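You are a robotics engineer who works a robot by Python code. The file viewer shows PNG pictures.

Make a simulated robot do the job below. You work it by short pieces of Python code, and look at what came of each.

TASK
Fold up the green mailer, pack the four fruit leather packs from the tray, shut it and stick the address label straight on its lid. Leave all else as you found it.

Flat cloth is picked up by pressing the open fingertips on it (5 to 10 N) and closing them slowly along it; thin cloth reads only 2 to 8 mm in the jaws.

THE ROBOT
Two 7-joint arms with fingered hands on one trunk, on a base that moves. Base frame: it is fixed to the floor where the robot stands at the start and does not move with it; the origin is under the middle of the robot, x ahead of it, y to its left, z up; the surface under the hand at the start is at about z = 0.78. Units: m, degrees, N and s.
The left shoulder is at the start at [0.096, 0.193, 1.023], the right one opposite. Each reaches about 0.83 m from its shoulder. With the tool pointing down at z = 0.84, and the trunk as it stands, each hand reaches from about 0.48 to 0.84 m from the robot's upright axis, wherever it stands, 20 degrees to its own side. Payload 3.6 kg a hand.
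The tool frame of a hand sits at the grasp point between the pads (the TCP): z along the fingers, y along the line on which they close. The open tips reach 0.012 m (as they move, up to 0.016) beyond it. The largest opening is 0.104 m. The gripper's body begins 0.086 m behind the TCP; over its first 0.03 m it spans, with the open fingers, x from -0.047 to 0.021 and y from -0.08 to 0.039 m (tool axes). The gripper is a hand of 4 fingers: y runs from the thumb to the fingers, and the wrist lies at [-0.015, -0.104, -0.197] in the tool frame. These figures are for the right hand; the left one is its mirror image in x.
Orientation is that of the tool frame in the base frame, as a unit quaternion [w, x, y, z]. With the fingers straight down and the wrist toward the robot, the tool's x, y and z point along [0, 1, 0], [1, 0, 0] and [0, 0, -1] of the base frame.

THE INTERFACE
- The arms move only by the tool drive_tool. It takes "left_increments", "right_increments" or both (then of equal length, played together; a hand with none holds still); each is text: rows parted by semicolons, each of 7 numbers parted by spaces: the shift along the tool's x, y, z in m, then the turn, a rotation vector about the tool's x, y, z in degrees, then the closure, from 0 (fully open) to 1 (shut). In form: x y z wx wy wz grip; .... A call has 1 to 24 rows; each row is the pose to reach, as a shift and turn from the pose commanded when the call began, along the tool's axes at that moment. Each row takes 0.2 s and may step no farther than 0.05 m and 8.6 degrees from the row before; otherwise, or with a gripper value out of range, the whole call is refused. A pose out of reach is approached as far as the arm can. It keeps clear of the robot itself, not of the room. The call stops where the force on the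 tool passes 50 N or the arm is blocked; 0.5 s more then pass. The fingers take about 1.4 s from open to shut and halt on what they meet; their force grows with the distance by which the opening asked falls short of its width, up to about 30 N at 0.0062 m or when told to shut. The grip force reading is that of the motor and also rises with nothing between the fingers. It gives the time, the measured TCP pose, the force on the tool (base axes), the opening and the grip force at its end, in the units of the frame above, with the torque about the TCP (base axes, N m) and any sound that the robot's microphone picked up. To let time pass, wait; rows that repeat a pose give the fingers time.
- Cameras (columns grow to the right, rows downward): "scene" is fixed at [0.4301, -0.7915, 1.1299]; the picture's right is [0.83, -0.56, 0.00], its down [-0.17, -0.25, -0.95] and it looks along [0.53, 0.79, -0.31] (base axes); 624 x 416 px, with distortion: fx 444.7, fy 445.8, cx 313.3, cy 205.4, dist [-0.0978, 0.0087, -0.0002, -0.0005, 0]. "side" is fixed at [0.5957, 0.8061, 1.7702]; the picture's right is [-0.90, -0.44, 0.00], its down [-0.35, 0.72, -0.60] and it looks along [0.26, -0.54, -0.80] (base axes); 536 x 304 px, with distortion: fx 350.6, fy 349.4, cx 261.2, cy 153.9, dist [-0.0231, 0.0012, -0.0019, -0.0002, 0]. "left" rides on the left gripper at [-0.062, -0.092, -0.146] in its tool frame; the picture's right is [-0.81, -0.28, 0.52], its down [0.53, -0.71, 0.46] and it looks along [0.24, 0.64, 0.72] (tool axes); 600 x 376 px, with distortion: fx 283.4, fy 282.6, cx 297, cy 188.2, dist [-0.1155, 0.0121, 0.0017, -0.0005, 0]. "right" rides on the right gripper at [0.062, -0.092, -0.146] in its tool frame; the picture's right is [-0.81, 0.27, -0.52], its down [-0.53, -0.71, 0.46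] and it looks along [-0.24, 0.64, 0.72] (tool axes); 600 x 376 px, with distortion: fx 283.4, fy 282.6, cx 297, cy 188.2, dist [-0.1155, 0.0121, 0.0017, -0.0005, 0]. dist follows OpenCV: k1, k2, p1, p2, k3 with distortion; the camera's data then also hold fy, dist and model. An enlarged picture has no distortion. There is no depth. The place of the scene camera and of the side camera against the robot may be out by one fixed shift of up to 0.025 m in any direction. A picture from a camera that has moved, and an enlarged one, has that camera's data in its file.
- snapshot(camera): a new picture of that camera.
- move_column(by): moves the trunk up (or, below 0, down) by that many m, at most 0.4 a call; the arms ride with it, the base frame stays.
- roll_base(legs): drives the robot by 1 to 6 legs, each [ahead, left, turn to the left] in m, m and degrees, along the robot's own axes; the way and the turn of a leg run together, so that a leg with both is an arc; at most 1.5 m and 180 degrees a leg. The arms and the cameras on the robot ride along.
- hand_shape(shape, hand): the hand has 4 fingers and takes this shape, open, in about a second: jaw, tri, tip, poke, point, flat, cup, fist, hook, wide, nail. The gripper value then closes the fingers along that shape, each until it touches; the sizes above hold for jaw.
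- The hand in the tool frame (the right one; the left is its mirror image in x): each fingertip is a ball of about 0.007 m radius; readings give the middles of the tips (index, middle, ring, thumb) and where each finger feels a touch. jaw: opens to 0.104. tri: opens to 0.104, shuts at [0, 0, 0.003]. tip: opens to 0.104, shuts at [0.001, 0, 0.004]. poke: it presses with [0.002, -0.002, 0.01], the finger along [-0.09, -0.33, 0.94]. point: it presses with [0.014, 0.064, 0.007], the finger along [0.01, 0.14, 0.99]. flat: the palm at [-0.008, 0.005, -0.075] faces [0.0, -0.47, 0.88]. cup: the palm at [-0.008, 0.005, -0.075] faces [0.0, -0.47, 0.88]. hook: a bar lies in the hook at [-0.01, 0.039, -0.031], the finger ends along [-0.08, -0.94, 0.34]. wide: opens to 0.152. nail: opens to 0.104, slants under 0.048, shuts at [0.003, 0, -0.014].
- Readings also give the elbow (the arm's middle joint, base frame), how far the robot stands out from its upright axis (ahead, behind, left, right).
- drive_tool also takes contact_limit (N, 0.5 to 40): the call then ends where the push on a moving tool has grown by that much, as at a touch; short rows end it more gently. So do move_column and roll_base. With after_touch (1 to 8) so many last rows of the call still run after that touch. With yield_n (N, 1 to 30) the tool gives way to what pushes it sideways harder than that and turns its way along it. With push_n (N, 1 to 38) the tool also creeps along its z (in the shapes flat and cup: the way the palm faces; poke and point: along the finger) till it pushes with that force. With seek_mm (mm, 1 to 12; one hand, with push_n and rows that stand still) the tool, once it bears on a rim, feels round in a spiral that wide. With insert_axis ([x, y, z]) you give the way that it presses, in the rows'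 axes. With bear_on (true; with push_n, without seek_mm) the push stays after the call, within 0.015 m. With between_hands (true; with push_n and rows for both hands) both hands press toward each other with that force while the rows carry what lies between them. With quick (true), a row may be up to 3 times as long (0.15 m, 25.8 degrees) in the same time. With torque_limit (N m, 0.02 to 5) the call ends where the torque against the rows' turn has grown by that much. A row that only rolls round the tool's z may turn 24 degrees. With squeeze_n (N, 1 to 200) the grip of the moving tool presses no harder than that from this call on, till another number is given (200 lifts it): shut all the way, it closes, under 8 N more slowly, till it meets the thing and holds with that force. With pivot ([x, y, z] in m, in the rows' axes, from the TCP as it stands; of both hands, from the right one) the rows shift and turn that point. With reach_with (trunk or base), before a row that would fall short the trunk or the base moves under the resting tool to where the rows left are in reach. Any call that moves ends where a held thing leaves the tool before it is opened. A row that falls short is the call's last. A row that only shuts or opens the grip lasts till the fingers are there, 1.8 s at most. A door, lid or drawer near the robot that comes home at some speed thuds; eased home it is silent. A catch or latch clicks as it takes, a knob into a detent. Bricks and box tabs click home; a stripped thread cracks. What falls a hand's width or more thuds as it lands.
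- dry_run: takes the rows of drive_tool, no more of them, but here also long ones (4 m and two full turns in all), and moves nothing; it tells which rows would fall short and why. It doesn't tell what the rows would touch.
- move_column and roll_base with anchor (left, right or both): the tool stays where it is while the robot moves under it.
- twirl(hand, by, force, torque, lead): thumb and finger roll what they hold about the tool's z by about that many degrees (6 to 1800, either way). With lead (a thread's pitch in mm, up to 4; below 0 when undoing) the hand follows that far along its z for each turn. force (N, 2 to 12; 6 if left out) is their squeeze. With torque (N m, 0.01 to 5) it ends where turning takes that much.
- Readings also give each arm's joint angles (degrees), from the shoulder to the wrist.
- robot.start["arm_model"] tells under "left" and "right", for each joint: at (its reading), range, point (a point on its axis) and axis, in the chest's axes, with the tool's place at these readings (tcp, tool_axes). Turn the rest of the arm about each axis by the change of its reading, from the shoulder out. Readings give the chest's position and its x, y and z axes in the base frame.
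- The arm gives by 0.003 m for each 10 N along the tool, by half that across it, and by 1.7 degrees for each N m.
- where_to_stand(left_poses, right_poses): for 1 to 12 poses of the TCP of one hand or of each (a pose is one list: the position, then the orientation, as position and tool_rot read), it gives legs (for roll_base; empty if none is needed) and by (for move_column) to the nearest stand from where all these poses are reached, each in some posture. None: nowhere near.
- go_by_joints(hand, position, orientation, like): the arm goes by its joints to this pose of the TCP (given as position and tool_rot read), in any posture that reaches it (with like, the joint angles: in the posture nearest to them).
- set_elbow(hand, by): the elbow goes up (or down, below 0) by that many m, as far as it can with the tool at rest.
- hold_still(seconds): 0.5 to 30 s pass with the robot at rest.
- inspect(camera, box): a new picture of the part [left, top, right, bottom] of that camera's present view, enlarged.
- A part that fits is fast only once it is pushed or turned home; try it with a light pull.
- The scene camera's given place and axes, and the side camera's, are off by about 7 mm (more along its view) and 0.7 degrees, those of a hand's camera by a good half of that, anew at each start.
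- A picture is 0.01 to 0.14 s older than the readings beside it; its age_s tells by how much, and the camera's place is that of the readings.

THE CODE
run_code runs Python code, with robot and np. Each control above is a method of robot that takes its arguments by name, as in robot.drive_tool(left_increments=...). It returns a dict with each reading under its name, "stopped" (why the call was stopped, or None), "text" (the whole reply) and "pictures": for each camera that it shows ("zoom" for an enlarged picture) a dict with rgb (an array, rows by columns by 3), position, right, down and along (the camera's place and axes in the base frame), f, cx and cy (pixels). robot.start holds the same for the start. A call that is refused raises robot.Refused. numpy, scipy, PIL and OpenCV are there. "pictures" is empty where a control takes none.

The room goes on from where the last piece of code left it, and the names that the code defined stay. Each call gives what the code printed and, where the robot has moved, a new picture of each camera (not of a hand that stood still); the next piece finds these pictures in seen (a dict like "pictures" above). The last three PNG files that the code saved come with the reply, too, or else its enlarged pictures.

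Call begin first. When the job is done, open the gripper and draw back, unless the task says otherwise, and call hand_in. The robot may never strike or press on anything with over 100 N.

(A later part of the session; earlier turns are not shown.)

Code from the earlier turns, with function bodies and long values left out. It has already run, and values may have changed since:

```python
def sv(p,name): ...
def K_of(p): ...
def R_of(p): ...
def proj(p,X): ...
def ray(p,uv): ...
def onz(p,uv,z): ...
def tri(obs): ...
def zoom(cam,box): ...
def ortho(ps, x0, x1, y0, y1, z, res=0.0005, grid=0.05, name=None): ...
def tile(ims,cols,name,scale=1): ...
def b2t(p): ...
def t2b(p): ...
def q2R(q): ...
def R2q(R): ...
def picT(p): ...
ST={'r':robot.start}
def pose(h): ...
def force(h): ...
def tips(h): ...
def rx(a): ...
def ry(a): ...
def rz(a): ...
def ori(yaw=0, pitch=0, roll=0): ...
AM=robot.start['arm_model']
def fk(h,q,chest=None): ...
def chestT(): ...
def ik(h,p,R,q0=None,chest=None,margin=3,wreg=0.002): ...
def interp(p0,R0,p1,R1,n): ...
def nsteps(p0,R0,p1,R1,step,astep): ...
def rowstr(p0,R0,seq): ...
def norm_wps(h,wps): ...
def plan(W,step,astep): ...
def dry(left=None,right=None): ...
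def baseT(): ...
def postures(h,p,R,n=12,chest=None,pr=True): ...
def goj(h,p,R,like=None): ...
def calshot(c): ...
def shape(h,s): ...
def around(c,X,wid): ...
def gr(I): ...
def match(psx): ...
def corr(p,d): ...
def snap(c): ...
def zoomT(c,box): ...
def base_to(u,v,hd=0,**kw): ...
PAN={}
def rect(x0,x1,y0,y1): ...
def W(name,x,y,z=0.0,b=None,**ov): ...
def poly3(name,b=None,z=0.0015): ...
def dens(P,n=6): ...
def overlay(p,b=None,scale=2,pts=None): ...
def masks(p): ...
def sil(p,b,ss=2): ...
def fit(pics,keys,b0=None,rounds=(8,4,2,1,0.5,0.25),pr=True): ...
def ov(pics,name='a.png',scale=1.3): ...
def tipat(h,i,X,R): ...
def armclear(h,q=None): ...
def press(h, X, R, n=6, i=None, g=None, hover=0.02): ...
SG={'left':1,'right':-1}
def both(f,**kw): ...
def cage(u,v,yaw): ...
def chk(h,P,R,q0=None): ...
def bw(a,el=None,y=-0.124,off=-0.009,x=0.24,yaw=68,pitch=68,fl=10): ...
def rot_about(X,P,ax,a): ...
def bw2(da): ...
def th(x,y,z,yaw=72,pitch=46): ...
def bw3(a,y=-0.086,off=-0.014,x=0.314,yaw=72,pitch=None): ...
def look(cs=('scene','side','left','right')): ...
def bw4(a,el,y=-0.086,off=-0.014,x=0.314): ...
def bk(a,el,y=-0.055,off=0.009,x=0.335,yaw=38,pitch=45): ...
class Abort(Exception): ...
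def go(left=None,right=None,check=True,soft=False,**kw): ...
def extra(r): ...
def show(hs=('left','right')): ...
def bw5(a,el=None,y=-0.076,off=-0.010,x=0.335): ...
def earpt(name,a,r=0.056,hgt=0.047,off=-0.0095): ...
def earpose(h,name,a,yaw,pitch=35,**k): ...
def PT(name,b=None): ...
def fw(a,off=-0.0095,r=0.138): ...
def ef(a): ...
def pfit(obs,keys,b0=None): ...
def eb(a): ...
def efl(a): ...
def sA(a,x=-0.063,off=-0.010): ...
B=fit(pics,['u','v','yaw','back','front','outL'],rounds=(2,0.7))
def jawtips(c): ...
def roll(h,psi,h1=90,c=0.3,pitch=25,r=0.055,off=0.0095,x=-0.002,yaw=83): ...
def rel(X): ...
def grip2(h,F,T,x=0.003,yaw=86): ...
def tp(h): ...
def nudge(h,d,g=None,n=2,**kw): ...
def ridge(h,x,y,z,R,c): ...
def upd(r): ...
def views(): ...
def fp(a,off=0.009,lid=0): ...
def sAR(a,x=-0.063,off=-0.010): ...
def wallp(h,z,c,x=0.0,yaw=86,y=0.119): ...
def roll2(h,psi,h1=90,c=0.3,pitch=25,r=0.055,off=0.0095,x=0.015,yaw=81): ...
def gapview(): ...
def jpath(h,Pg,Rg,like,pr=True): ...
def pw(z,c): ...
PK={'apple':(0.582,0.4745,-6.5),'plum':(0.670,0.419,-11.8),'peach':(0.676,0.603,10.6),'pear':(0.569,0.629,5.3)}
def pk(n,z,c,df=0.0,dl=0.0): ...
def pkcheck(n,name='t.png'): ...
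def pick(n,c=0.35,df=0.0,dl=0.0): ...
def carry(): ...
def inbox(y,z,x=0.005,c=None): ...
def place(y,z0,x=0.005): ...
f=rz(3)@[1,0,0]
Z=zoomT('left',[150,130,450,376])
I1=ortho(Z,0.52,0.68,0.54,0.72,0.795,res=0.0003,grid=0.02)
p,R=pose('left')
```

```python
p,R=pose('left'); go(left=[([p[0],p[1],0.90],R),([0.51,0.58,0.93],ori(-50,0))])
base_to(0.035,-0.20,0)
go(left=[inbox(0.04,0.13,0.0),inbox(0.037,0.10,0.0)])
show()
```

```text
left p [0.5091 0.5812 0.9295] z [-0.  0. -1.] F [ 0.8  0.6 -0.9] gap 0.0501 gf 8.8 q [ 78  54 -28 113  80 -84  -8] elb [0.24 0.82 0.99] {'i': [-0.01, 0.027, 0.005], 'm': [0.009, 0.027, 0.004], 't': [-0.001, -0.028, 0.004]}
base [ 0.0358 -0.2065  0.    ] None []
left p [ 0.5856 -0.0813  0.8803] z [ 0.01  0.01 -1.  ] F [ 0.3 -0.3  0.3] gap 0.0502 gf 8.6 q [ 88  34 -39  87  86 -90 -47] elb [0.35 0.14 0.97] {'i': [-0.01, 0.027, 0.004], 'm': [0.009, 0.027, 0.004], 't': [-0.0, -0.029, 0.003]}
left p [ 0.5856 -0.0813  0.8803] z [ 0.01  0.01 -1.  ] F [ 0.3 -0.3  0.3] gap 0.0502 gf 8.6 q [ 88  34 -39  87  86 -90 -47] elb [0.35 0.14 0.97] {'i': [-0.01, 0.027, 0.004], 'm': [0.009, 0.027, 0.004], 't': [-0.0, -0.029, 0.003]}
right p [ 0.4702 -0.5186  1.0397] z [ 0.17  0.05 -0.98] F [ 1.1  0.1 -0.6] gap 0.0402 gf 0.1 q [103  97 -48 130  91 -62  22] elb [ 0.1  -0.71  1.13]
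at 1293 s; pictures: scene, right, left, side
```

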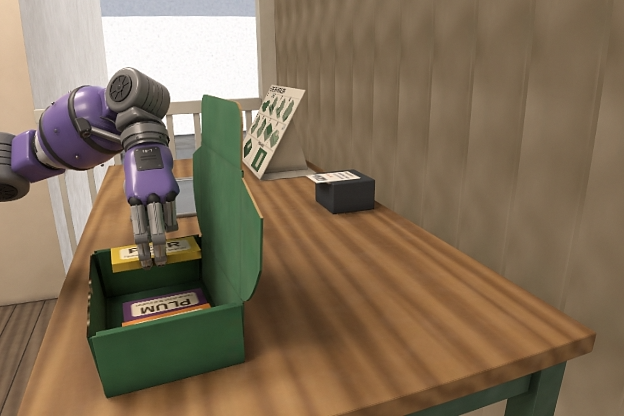

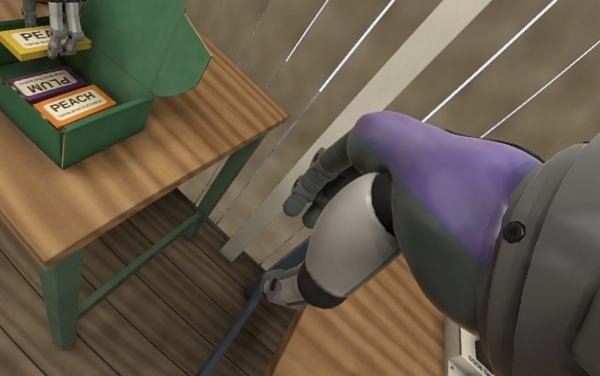

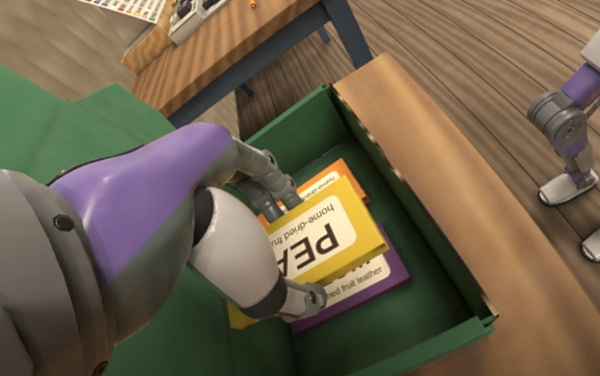

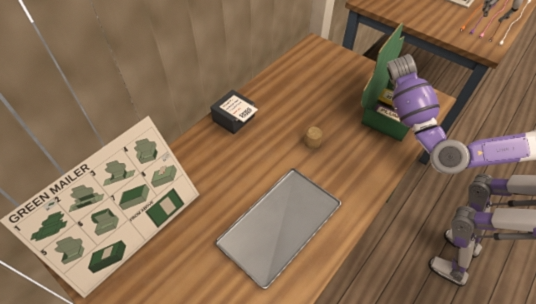

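```python
place(0.037,0.027,0.0)
show()
```

```text
STOPPED stopped in row 9 (left hand): the force on the tool changed by as much as was asked; the commanded pose now lies on the row's line, as far along as the tool got
left p [ 0.5848 -0.081   0.8079] z [ 0. -0. -1.] F [-0.4 -0.3  0.7] gap 0.0502 gf 9.2 q [ 81  33 -40  84  82 -84 -53] elb [0.33 0.14 0.94] {'i': [-0.009, 0.027, 0.004], 'm': [0.009, 0.028, 0.003], 't': [-0.0, -0.029, 0.003]}
tips [-0.0096, 0.0052, 0.0239] [0.0083, 0.0056, 0.0246] [0.0241, 0.0427, 0.0933] [-0.0003, 0.0718, 0.0237]
left p [ 0.5849 -0.0811  0.8078] z [ 0. -0. -1.] F [-0.3  0.7 -0.1] gap 0.0647 gf 0.0 q [ 81  33 -40  84  82 -84 -53] elb [0.33 0.14 0.94] 
left p [ 0.5297 -0.0094  0.9278] z [ 0. -0. -1.] F [-0.4 -1.   0.9] gap 0.0665 gf 0.1 q [ 77  53 -26 116  79 -85  -6] elb [0.27 0.23 0.98] 
left p [ 0.5297 -0.0094  0.9278] z [ 0. -0. -1.] F [-0.4 -1.   0.9] gap 0.0665 gf 0.1 q [ 77  53 -26 116  79 -85  -6] elb [0.27 0.23 0.98] 
right p [ 0.4704 -0.5186  1.0396] z [ 0.17  0.05 -0.98] F [0.4 0.2 0.3] gap 0.0402 gf 0.1 q [103  97 -48 130  91 -62  22] elb [ 0.1  -0.71  1.13]
at 1305 s; pictures: scene, left, side
```

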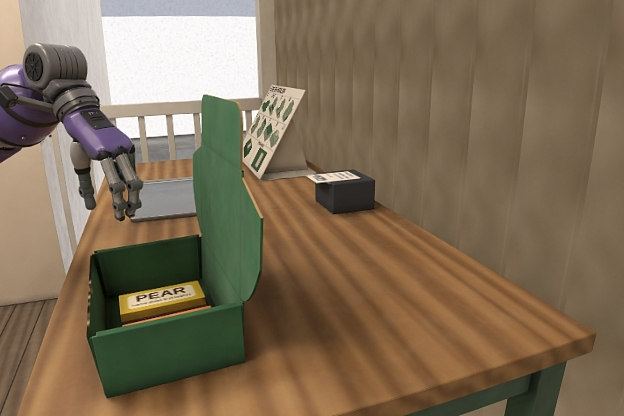

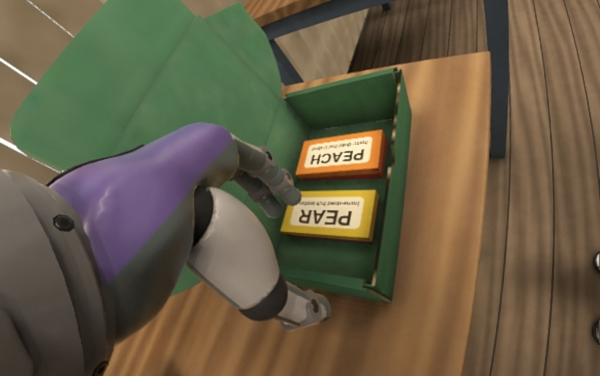

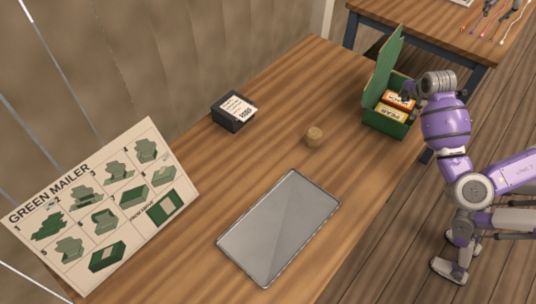

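```python
for k,v in PAN.items(): print(k,v)
z=zoomT('side',[0,110,210,304])
tile([z],1,'a.png',1.6)
print(AM['left']['range']); print(AM['right']['range'])
```

```text
base (None, None, None, [(-0.078, -0.121), (0.078, -0.121), (0.078, 0.121), (-0.078, 0.121)])
front ('base', (-0.078, 0), (0, 1, 0), [(-0.078, -0.1185), (-0.078, 0.1185), (-0.155, 0.1185), (-0.155, 0.0105), (-0.147, 0.007), (-0.144, 0), (-0.147, -0.007), (-0.155, -0.0105), (-0.155, -0.1185)])
back ('base', (0.078, 0), (0, -1, 0), [(0.078, -0.1185), (0.156, -0.1185), (0.156, 0.1185), (0.078, 0.1185)])
lid ('back', (0.156, 0), (0, -1, 0), [(0.156, -0.111), (0.308, -0.111), (0.308, 0.111), (0.156, 0.111)])
tuck ('lid', (0.308, 0), (0, -1, 0), [(0.308, -0.106), (0.361, -0.106), (0.371, -0.102), (0.377, -0.091), (0.377, 0.091), (0.371, 0.102), (0.361, 0.106), (0.308, 0.106)])
efL ('front', (0, 0.1185), (1, 0, 0), [(-0.0795, 0.1185), (-0.0795, 0.188), (-0.084, 0.192), (-0.137, 0.192), (-0.15, 0.167), (-0.153, 0.1185)])
ebL ('back', (0, 0.1185), (1, 0, 0), [(0.0795, 0.1185), (0.0795, 0.188), (0.084, 0.192), (0.137, 0.192), (0.15, 0.167), (0.153, 0.1185)])
flL ('lid', (0, 0.111), (1, 0, 0), [(0.158, 0.111), (0.162, 0.126), (0.172, 0.141), (0.185, 0.152), (0.222, 0.179), (0.277, 0.179), (0.301, 0.111)])
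outL ('base', (0, 0.121), (1, 0, 0), [(-0.079, 0.121), (0.079, 0.121), (0.079, 0.198), (-0.079, 0.198)])
spL ('outL', (0, 0.198), (1, 0, 0), [(-0.075, 0.198), (0.075, 0.198), (0.075, 0.205), (-0.075, 0.205)])
inL ('spL', (0, 0.205), (1, 0, 0), [(-0.075, 0.205), (0.075, 0.205), (0.072, 0.2815), (0.056, 0.2815), (0.054, 0.285), (0.029, 0.285), (0.027, 0.2815), (-0.027, 0.2815), (-0.029, 0.285), (-0.054, 0.285), (-0.056, 0.2815), (-0.072, 0.2815)])
efR ('front', (0, -0.1185), (-1, 0, 0), [(-0.0795, -0.1185), (-0.0795, -0.188), (-0.084, -0.192), (-0.137, -0.192), (-0.15, -0.167), (-0.153, -0.1185)])
ebR ('back', (0, -0.1185), (-1, 0, 0), [(0.0795, -0.1185), (0.0795, -0.188), (0.084, -0.192), (0.137, -0.192), (0.15, -0.167), (0.153, -0.1185)])
flR ('lid', (0, -0.111), (-1, 0, 0), [(0.158, -0.111), (0.162, -0.126), (0.172, -0.141), (0.185, -0.152), (0.222, -0.179), (0.277, -0.179), (0.301, -0.111)])
outR ('base', (0, -0.121), (-1, 0, 0), [(-0.079, -0.121), (0.079, -0.121), (0.079, -0.198), (-0.079, -0.198)])
spR ('outR', (0, -0.198), (-1, 0, 0), [(-0.075, -0.198), (0.075, -0.198), (0.075, -0.205), (-0.075, -0.205)])
inR ('spR', (0, -0.205), (-1, 0, 0), [(-0.075, -0.205), (0.075, -0.205), (0.072, -0.2815), (0.056, -0.2815), (0.054, -0.285), (0.029, -0.285), (0.027, -0.2815), (-0.027, -0.2815), (-0.029, -0.285), (-0.054, -0.285), (-0.056, -0.2815), (-0.072, -0.2815)])
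[[-66.0, 170.0], [-23.0, 147.0], [-147.0, 147.0], [2.0, 144.0], [-164.0, 164.0], [-115.0, 115.0], [-172.0, 172.0]]
[[-66.0, 170.0], [-23.0, 147.0], [-147.0, 147.0], [2.0, 144.0], [-164.0, 164.0], [-115.0, 115.0], [-172.0, 172.0]]
at 1305 s; pictures: a.png
```

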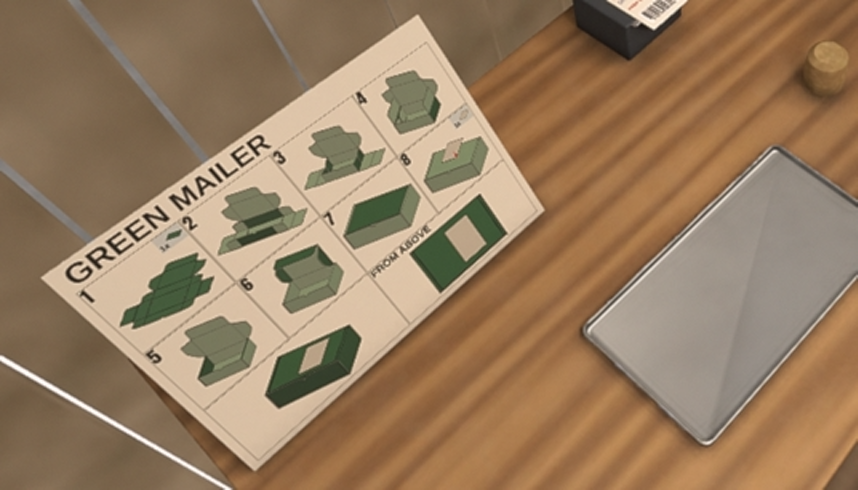

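```python
V=views()
B.update(fit(V,['u','v','yaw','lid','tuck','flL','flR']))
ov(V)
for n,pt in (('lid',(0.156,0)),('lid',(0.308,0)),('tuck',(0.377,0)),('flL',(0.25,0.179)),('flR',(0.25,-0.179)),('front',(-0.155,0.05))): print(n,np.round(rel(W(n,*pt,0.0012)),4),np.round(W(n,*pt,0.0012),4))
print({k:v for k,v in ST['r'].items() if 'stand' in k or 'extent' in k or 'reach' in k})
print(ST['r']['text'][:2500])
```

```text
fit {'u': 0.591, 'v': -0.1177, 'yaw': 4.5, 'lid': -0.4, 'tuck': -2.2, 'flL': 1.5, 'flR': -1.2} 27787
lid [ 0.0807 -0.      0.0792] [ 0.6715 -0.1114  0.8597]
lid [0.087 0.    0.231] [ 0.6778 -0.1109  1.0115]
tuck [ 0.0926 -0.      0.2998] [ 0.6833 -0.1105  1.0803]
flL [0.0828 0.179  0.1731] [0.6595 0.0672 0.9536]
flR [ 0.0861 -0.179   0.173 ] [ 0.6909 -0.2894  0.9535]
front [-0.0807  0.05    0.0782] [ 0.5066 -0.0742  0.8587]
{'stands out': [0.554, 0.277, 0.514, 0.573]}
clock: 1304.7
left_position: [0.5124, -0.1346, 0.9278]
left_tool_rot: [0.002, 0.973, 0.23, 0.0]
left_force: [-0.6, -0.9, 0.9]
left_moment: [0.01, -0.05, 0.0]
left_finger_gap: 0.0665
left_grip_force: 0.1
left_shape: tri
left_fingertips: [[-0.0093, 0.039, 0.0043], [0.0088, 0.04, 0.0039], [0.0251, -0.0072, -0.0551], [0.0014, -0.0404, 0.0029]]
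left_joint angles: [76.6, 53.3, -25.8, 115.5, 78.9, -84.7, -5.9]
left_elbow: [0.3178, 0.1585, 0.9796]
right_position: [0.3342, -0.6153, 1.0396]
right_tool_rot: [0.059, 0.691, 0.717, 0.064]
right_force: [0.4, 0.1, 0.3]
right_moment: [0.04, 0.01, 0.0]
right_finger_gap: 0.0402
right_grip_force: 0.1
right_shape: jaw
right_fingertips: [[0.0062, 0.0278, 0.0035], [-0.0109, 0.0282, 0.0036], [-0.0267, 0.0285, 0.0003], [0.0003, -0.0288, 0.0034]]
right_joint angles: [103.4, 97.2, -47.7, 129.9, 90.8, -61.9, 22.1]
right_elbow: [-0.0664, -0.712, 1.128]
left joints allow a turn about the tool's z of: [170.0, -160.0]
trunk travel left (down, up): [-0.335, 0.201]
robot x, y, heading: [-0.0139, -0.2088, -13.7]
stands out: [0.554, 0.277, 0.514, 0.573]
chest position: [0.048, -0.2233, 1.1152]
chest axes: [[0.8197, -0.1998, -0.5369], [0.2368, 0.9715, 0.0001], [0.5216, -0.1272, 0.8437]]
at 1305 s; pictures: a.png
```

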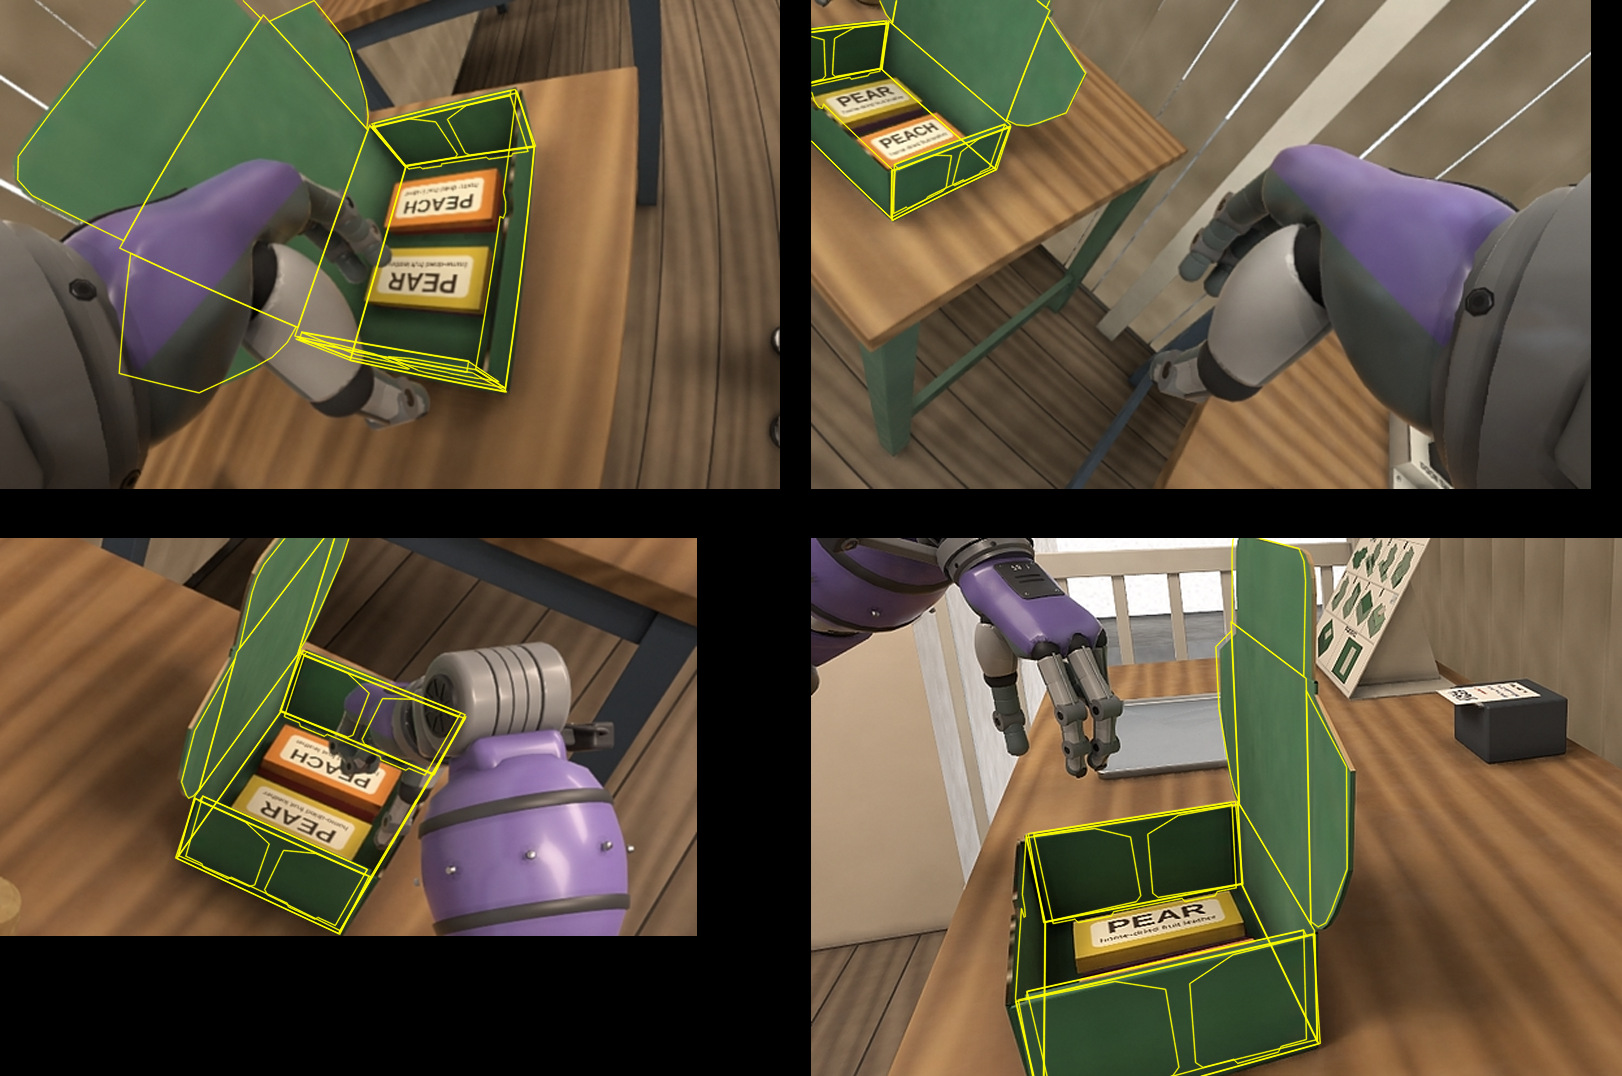

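```python
def tuckp(t,pitch,c=None,bx=0.364,y=0.0,**o):
    R=rz(B['yaw'])@ori(0,pitch); return (W('tuck',bx,y,0.0012,tuck=t,**o)-R@np.array([0,0,0.004]),R,c)
def flapR(h,a,tilt=0):
    # a=0: tool z points inward; a>0 swings it toward forward; tilt>0 points it downward
    s=SG[h]; return rz(B['yaw'])@rz(s*a)@rx(s*tilt)@np.array([[0,0,-s],[1,0,0],[0,-s,0]],float).T
def flapp(h,phi,a,c=None,bx=0.25,d=0.056,tilt=0,**o):
    s=SG[h]; n='flL' if h=='left' else 'flR'; R=flapR(h,a,tilt)
    return (W(n,bx,s*(0.111+d),0.0012,**{n:phi},**o)-R@np.array([0,0,0.004]),R,c)
print(SG, np.linalg.det(flapR('left',0)),np.linalg.det(flapR('right',0)), np.round(flapR('right',30,10),2))
def iks(h,ws,q0=None,du=0,dz=0,dv=0):
    cp,cR=chestT(); q=q0
    for w in ws:
        q,e,a=ik(h,w[0],w[1],q,chest=(cp+[du,dv,dz],cR)); o=fk(h,q,(cp+[du,dv,dz],cR))
        print(h[0],np.round(w[0],3),np.round(q),round(e,4),round(a,1),'elb',np.round(o[2][3],2),'wr',np.round(o[2][5],2))
for du in (0,-0.06):
    print('du',du)
    iks('left',[tuckp(t,20+0.55*t) for t in (0,30,60,98)],du=du)
    for h in ('left','right'):
        iks(h,[flapp(h,ph,0.6*ph,tilt=15) for ph in (0,45,93)],q0=[85,50,-50,105,20,-30,0],du=du)
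```

```text
{'left': 1, 'right': -1} 0.9999999999999998 0.9999999999999998 [[ 0.07  0.9   0.42]
 [ 0.16 -0.43  0.89]
 [ 0.98  0.   -0.17]]
du 0
l [ 0.679 -0.111  1.071] [ 103.   21.  -41.  102.   22. -101.   45.] 0.0 0.0 elb [0.41 0.08 1.03] wr [ 0.51 -0.11  1.22]
l [ 0.649 -0.113  1.064] [ 94.  27. -46. 120.   7. -96.  52.] 0.0 0.0 elb [0.38 0.11 0.99] wr [ 0.45 -0.11  1.16]
l [ 0.627 -0.115  1.044] [ 84.  32. -54. 130. -17. -87.  61.] 0.0 0.0 elb [0.34 0.13 0.95] wr [ 0.41 -0.12  1.08]
l [ 0.618 -0.116  1.007] [ 75.  37. -67. 124. -54. -76.  82.] 0.0 0.0 elb [0.31 0.15 0.92] wr [ 0.4  -0.12  0.96]
l [0.662 0.059 0.955] [ 65.  43.  -7.  75. 107. -60.  19.] 0.0 0.0 elb [0.26 0.2  0.93] wr [0.54 0.24 0.99]
l [0.622 0.039 0.956] [ 41.  30.  12. 115.  56. -50.  63.] 0.0 0.0 elb [0.18 0.15 0.84] wr [0.43 0.15 0.99]
l [ 0.608 -0.006  0.957] [ 38.  -6.   6. 133.  -5. -60.  77.] 0.0 0.0 elb [ 0.18 -0.04  0.8 ] wr [ 0.39 -0.    0.99]
r [ 0.689 -0.281  0.955] [ 75.  28. -22.  78.  94. -53.  28.] 0.0 0.0 elb [ 0.33 -0.53  0.91] wr [ 0.6  -0.48  0.99]
r [ 0.646 -0.268  0.956] [ 52.  14.  -9. 114.  36. -53.  70.] 0.0 0.0 elb [ 0.25 -0.47  0.83] wr [ 0.48 -0.41  0.99]
r [ 0.625 -0.226  0.957] [ 40. -17. -17. 123. -25. -56.  85.] 0.0 0.0 elb [ 0.18 -0.3   0.81] wr [ 0.41 -0.27  0.99]
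du -0.06
l [ 0.679 -0.111  1.071] [107.  17. -43.  86.  22. -90.  41.] 0.0 0.0 elb [0.36 0.06 1.05] wr [ 0.51 -0.11  1.22]
l [ 0.649 -0.113  1.064] [ 97.  24. -46. 106.   7. -86.  50.] 0.0 0.0 elb [0.33 0.09 1.  ] wr [ 0.45 -0.11  1.16]
l [ 0.627 -0.115  1.044] [ 86.  29. -51. 116. -16. -77.  60.] 0.0 0.0 elb [0.3  0.12 0.95] wr [ 0.41 -0.12  1.08]
l [ 0.618 -0.116  1.007] [ 76.  32. -61. 112. -53. -67.  85.] 0.0 0.0 elb [0.26 0.13 0.91] wr [ 0.4  -0.12  0.96]
l [0.662 0.059 0.955] [ 80.  32.  -4.  54.  96. -68.  11.] 0.0 0.0 elb [0.27 0.15 0.95] wr [0.54 0.24 0.99]
l [0.622 0.039 0.956] [ 54.  18.  14. 102.  52. -58.  50.] 0.0 0.0 elb [0.19 0.09 0.84] wr [0.43 0.15 0.99]
l [ 0.608 -0.006  0.957] [ 49. -13.  11. 120.  -5. -56.  69.] 0.0 0.0 elb [ 0.17 -0.08  0.82] wr [ 0.39 -0.    0.99]
r [ 0.689 -0.281  0.955] [ 87.  20. -23.  54.  97. -56.  15.] 0.0 0.0 elb [ 0.31 -0.5   0.95] wr [ 0.6  -0.48  0.99]
r [ 0.646 -0.268  0.956] [ 61.  10.  -8.  99.  39. -51.  62.] 0.0 0.0 elb [ 0.23 -0.45  0.85] wr [ 0.48 -0.41  0.99]
r [ 0.625 -0.226  0.957] [ 49. -20. -10. 110. -23. -51.  83.] 0.0 0.0 elb [ 0.17 -0.29  0.83] wr [ 0.41 -0.27  0.99]
at 1305 s; pictures: none, as the robot has not moved
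```

```python
base_to(0.005,-0.19,0)
w=tuckp(B['tuck'],20,0.5)
go(left=[(np.array([0.53,-0.04,1.05]),ori(-20,15),0.5),(np.array([0.60,-0.10,1.12]),w[1]),(w[0]+[-0.008,0,0.045],w[1])])
tp('left')
```

```text
base [ 0.0028 -0.1862 -0.2   ] None []
left p [ 0.6726 -0.1092  1.1151] z [ 0.34  0.03 -0.94] F [0.5 0.5 0.5] gap 0.0514 gf 0.0 q [115  19 -47  91  28 -98  46] elb [0.39 0.08 1.08] 
tips [0.1148, -0.0079, 0.3426] [0.1145, 0.0115, 0.342] [0.0565, 0.027, 0.3841] [0.0514, 0.0027, 0.3197]
at 1309 s; pictures: scene, right, left, side
```

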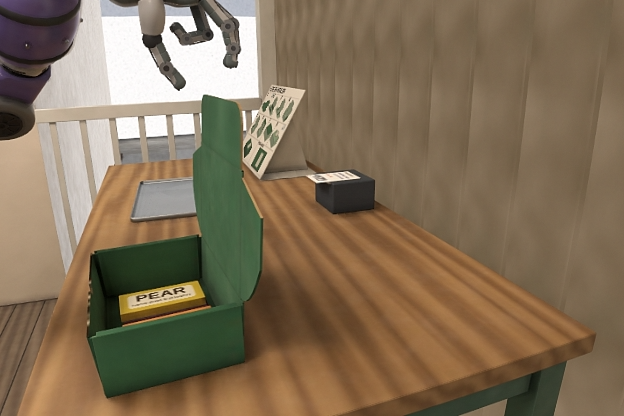

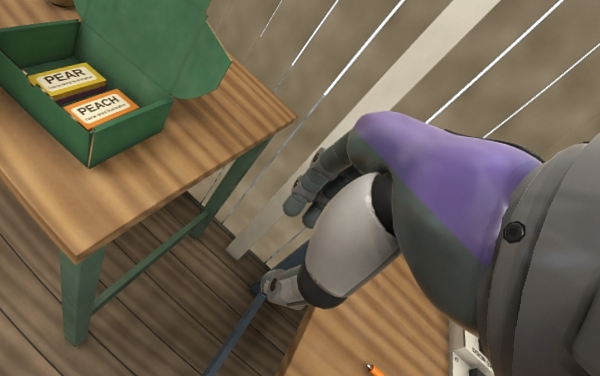

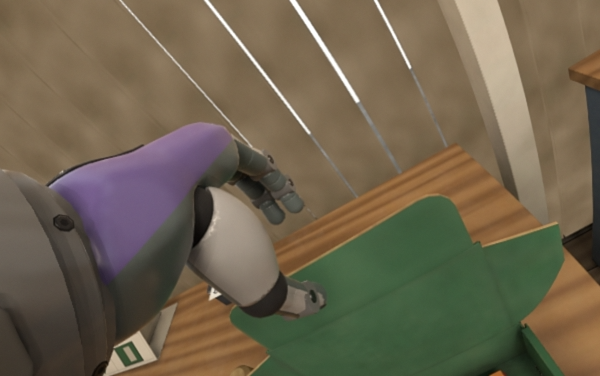

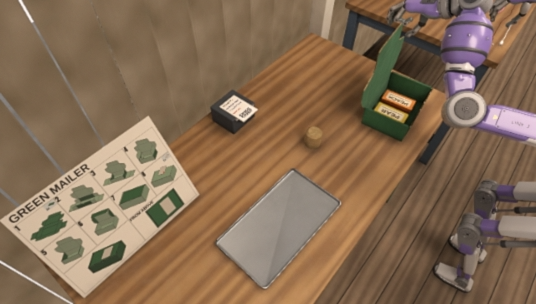

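```python
w=tuckp(B['tuck'],20,0.5)
go(left=[w],step=0.01,contact_limit=3)
go(left=[(w[0],w[1],1.0)]*3,squeeze_n=16,soft=True); tp('left')
V=views(); V[3]=around('scene',W('base',0.04,0,0.2),330); ov(V)
```

```text
left p [ 0.6814 -0.1107  1.0706] z [ 0.34  0.03 -0.94] F [ 0.  -0.1  0.1] gap 0.0514 gf 0.1 q [110  20 -49  92  25 -94  49] elb [0.38 0.09 1.06] 
left p [ 0.6809 -0.1129  1.0731] z [ 0.34  0.02 -0.94] F [-0.5  0.7  0.5] gap 0.0282 gf 0.1 q [110  20 -49  92  26 -94  48] elb [0.38 0.09 1.06] 
tips [0.1104, -0.0112, 0.2956] [0.1104, 0.0068, 0.2954] [0.0646, 0.0231, 0.3419] [0.0702, -0.0024, 0.2818]
at 1314 s; pictures: scene, left, side, a.png
```

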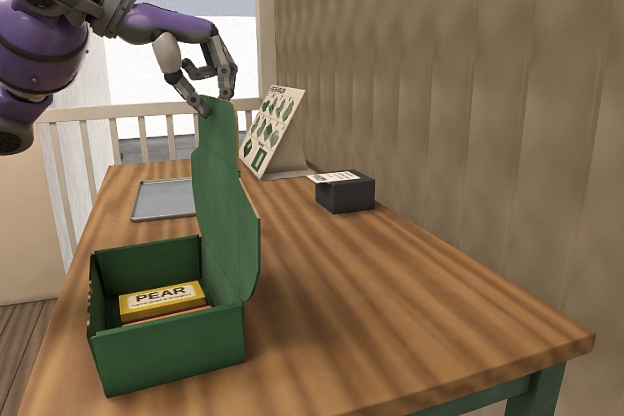

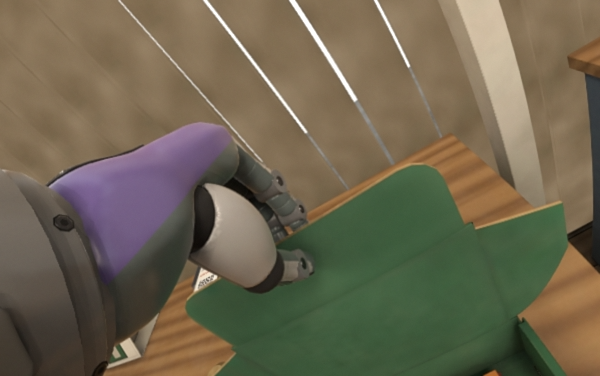

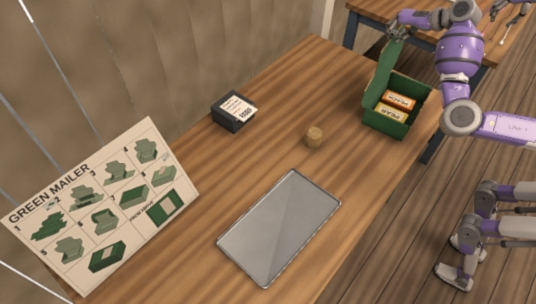

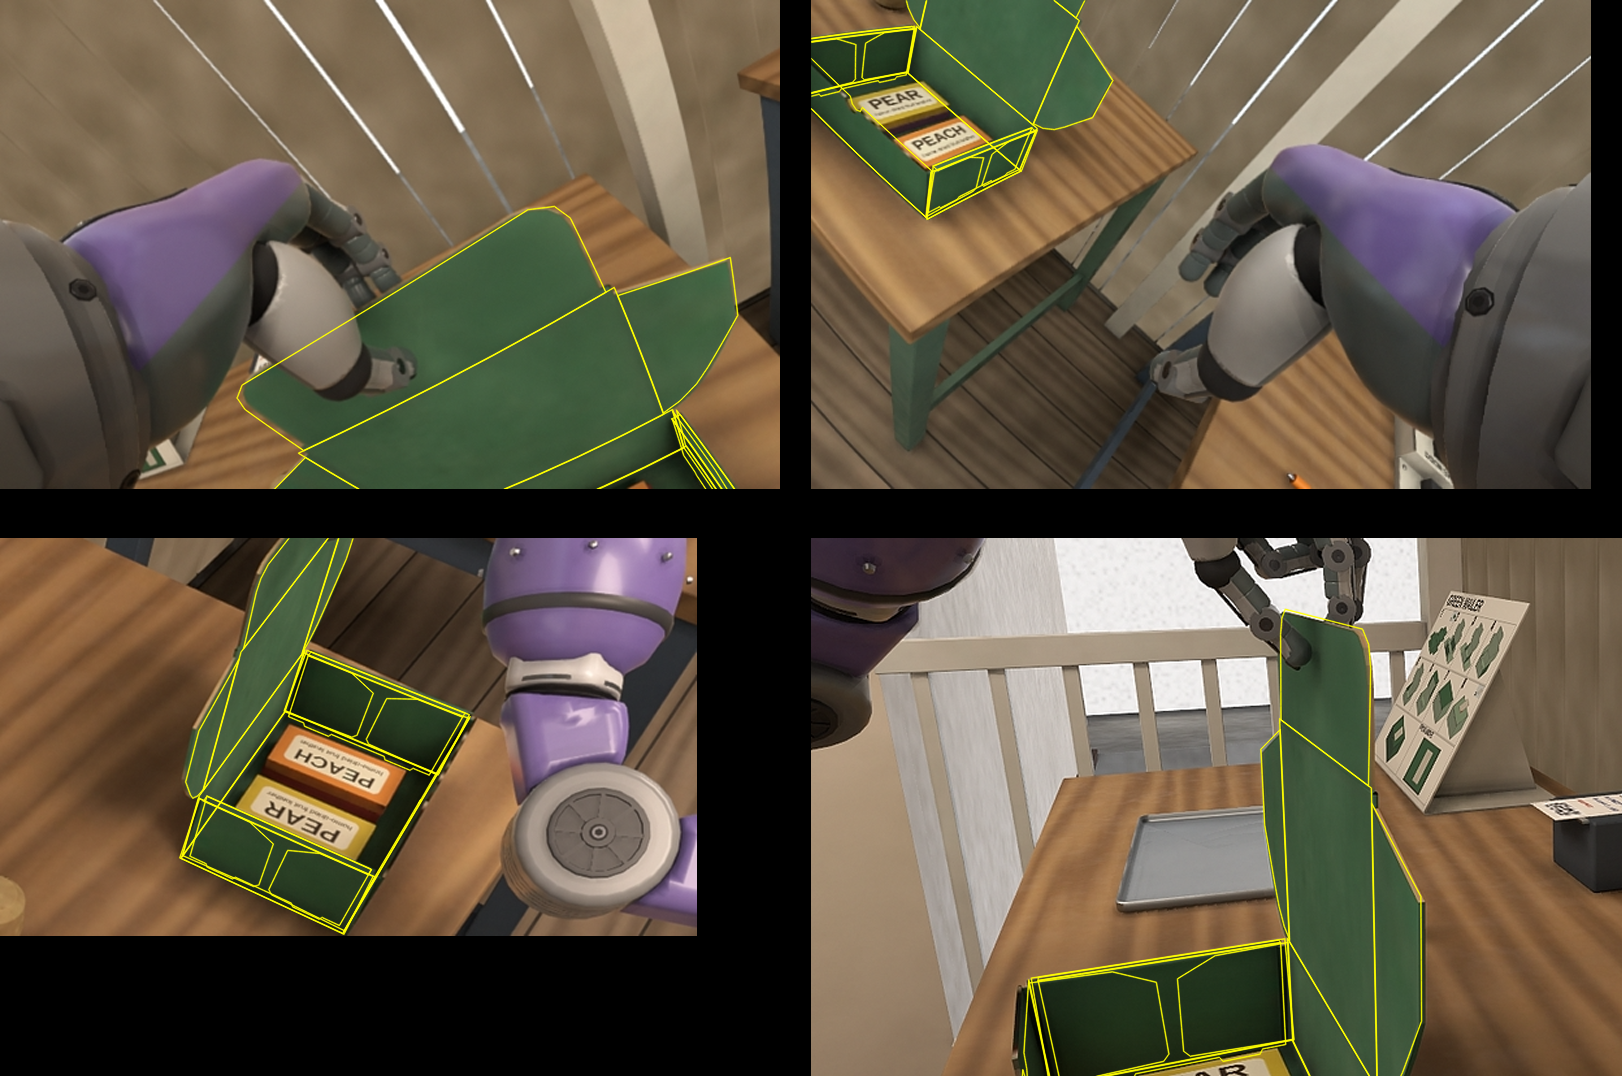

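```python
go(left=[(w[0],w[1],1.0)]*6,soft=True); tp('left'); print(ST['r']['text'][:200])
```

```text
left p [ 0.6807 -0.1102  1.0709] z [ 0.34  0.03 -0.94] F [ 0.3 -1.3  2.7] gap 0.0 gf 16.1 q [109  20 -49  92  25 -94  49] elb [0.38 0.09 1.06] {'i': [-0.008, 0.001, 0.003], 'm': [0.009, 0.001, 0.002], 't': [-0.0, -0.002, 0.004]}
tips [0.0958, -0.0086, 0.2884] [0.0959, 0.0089, 0.2887] [0.0627, 0.0247, 0.3495] [0.084, 0.0009, 0.2857]
clock: 1315.1
left_position: [0.6352, -0.2683, 1.0709]
left_tool_rot: [0.131, 0.749, 0.639, 0.114]
left_force: [0.0, -1.3, 2.7]
left_mean force: [-0.11, -1.33, 1.92]
left_moment: [-0.03, 0.03, 0.02]
l
at 1315 s; pictures: scene, side
```

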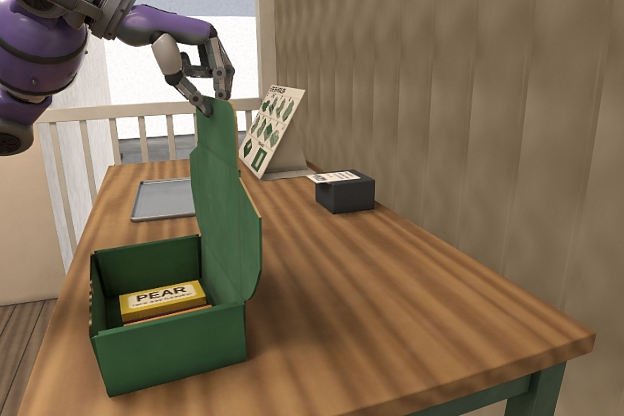

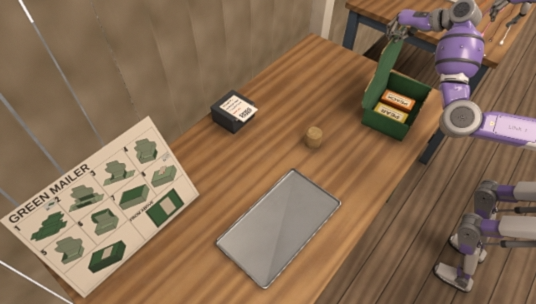

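```python
ws=[tuckp(t,20+0.55*max(t,0),1.0,lid=min(6,max(t,0)*0.3)) for t in (5,12,20,28,36,45)]
go(left=ws,step=0.006,astep=3,soft=True); tp('left')
B.update(lid=6,tuck=45)
V=views(); V[3]=around('scene',W('base',0.04,0,0.15),400); B.update(fit(V,['lid','tuck'])); ov(V)
```

```text
left p [ 0.6125 -0.1159  1.0575] z [ 0.71  0.04 -0.7 ] F [-3.1  1.  15.5] gap 0.0 gf 16.1 q [ 97  30 -58 123  -2 -92  64] elb [0.35 0.14 1.  ] {'i': [-0.01, 0.002, 0.003], 'm': [0.007, 0.002, 0.002], 't': [0.0, -0.001, 0.003]}
tips [0.0294, -0.0105, 0.2779] [0.0292, 0.0074, 0.279] [-0.0287, 0.0261, 0.3203] [0.0182, 0.0008, 0.2712]
fit {'lid': 15.0, 'tuck': 16.5} 22971
at 1319 s; pictures: scene, left, side, a.png
```

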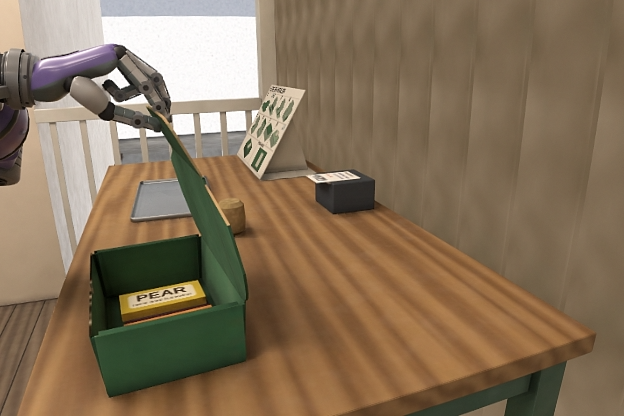

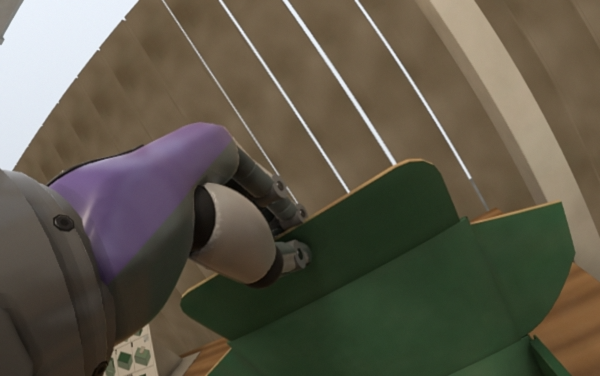

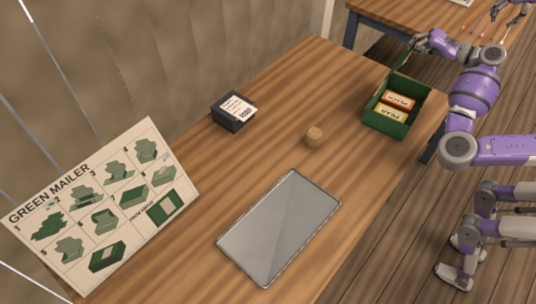

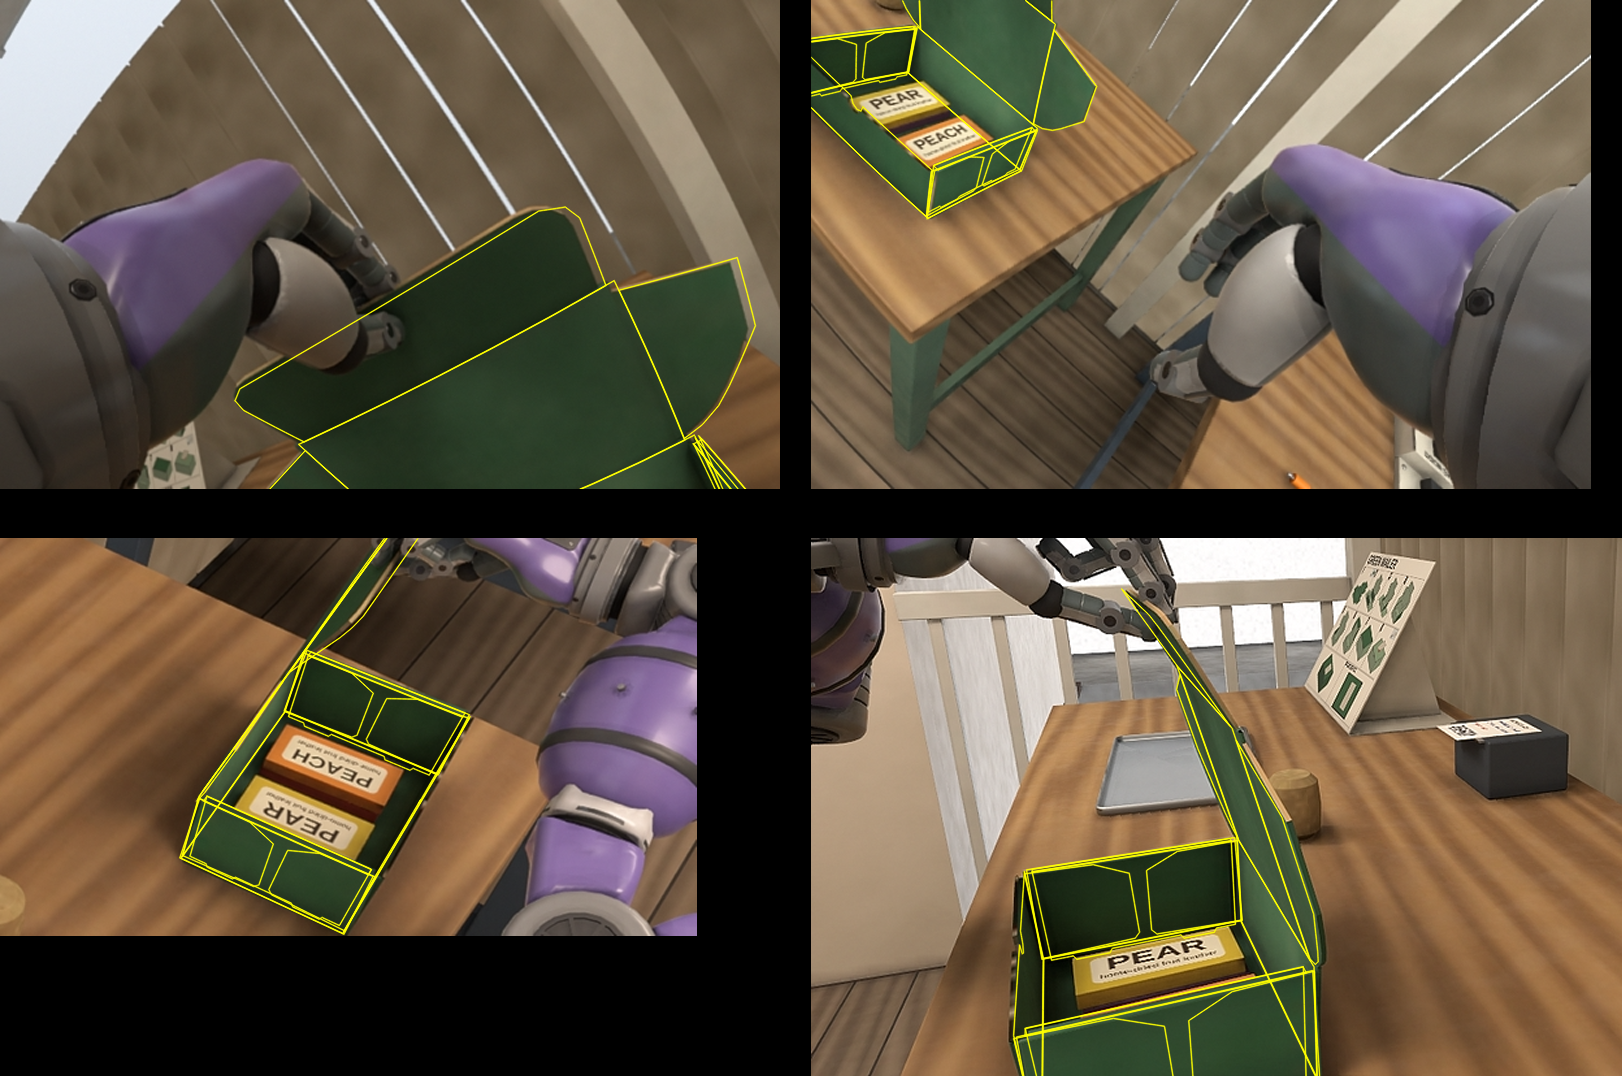

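```python
def chain(h='left'):
    p,R=pose(h); X=rel(p+R@[0,0,0.004]); return np.round(X,4)
for t in (45,52):
    go(left=[tuckp(t,48,1.0,lid=6)],step=0.002,astep=2,soft=True); print(chain(), np.round(rel(W('tuck',0.364,0,0.0012,tuck=t,lid=6)),4))
B.update(lid=8,tuck=45)
V=views(); V[3]=around('scene',W('base',0.04,0,0.15),400); B.update(fit(V,['lid','tuck'])); ov(V)
```

```text
left p [ 0.616  -0.1159  1.0513] z [ 0.74  0.06 -0.67] F [-2.5 -1.2 12. ] gap 0.0004 gf 16.1 q [ 95  30 -60 123  -7 -91  65] elb [0.34 0.14 0.99] {'i': [-0.01, 0.002, 0.004], 'm': [0.012, 0.001, 0.002], 't': [0.001, -0.001, 0.003]}
[ 0.028  -0.0001  0.2681] [ 0.0279 -0.      0.2675]
left p [ 0.6137 -0.1176  1.0406] z [ 0.74  0.06 -0.67] F [-1.4 -3.   6.5] gap 0.0 gf 16.4 q [ 95  31 -61 124  -8 -91  66] elb [0.34 0.14 0.98] {'i': [-0.009, 0.001, 0.004], 'm': [0.011, 0.0, 0.004], 't': [-0.0, -0.004, 0.002]}
[ 0.0256 -0.0016  0.2574] [ 0.0237 -0.      0.2621]
fit {'lid': 7.2, 'tuck': 60.0} 22513
at 1321 s; pictures: scene, left, side, a.png
```

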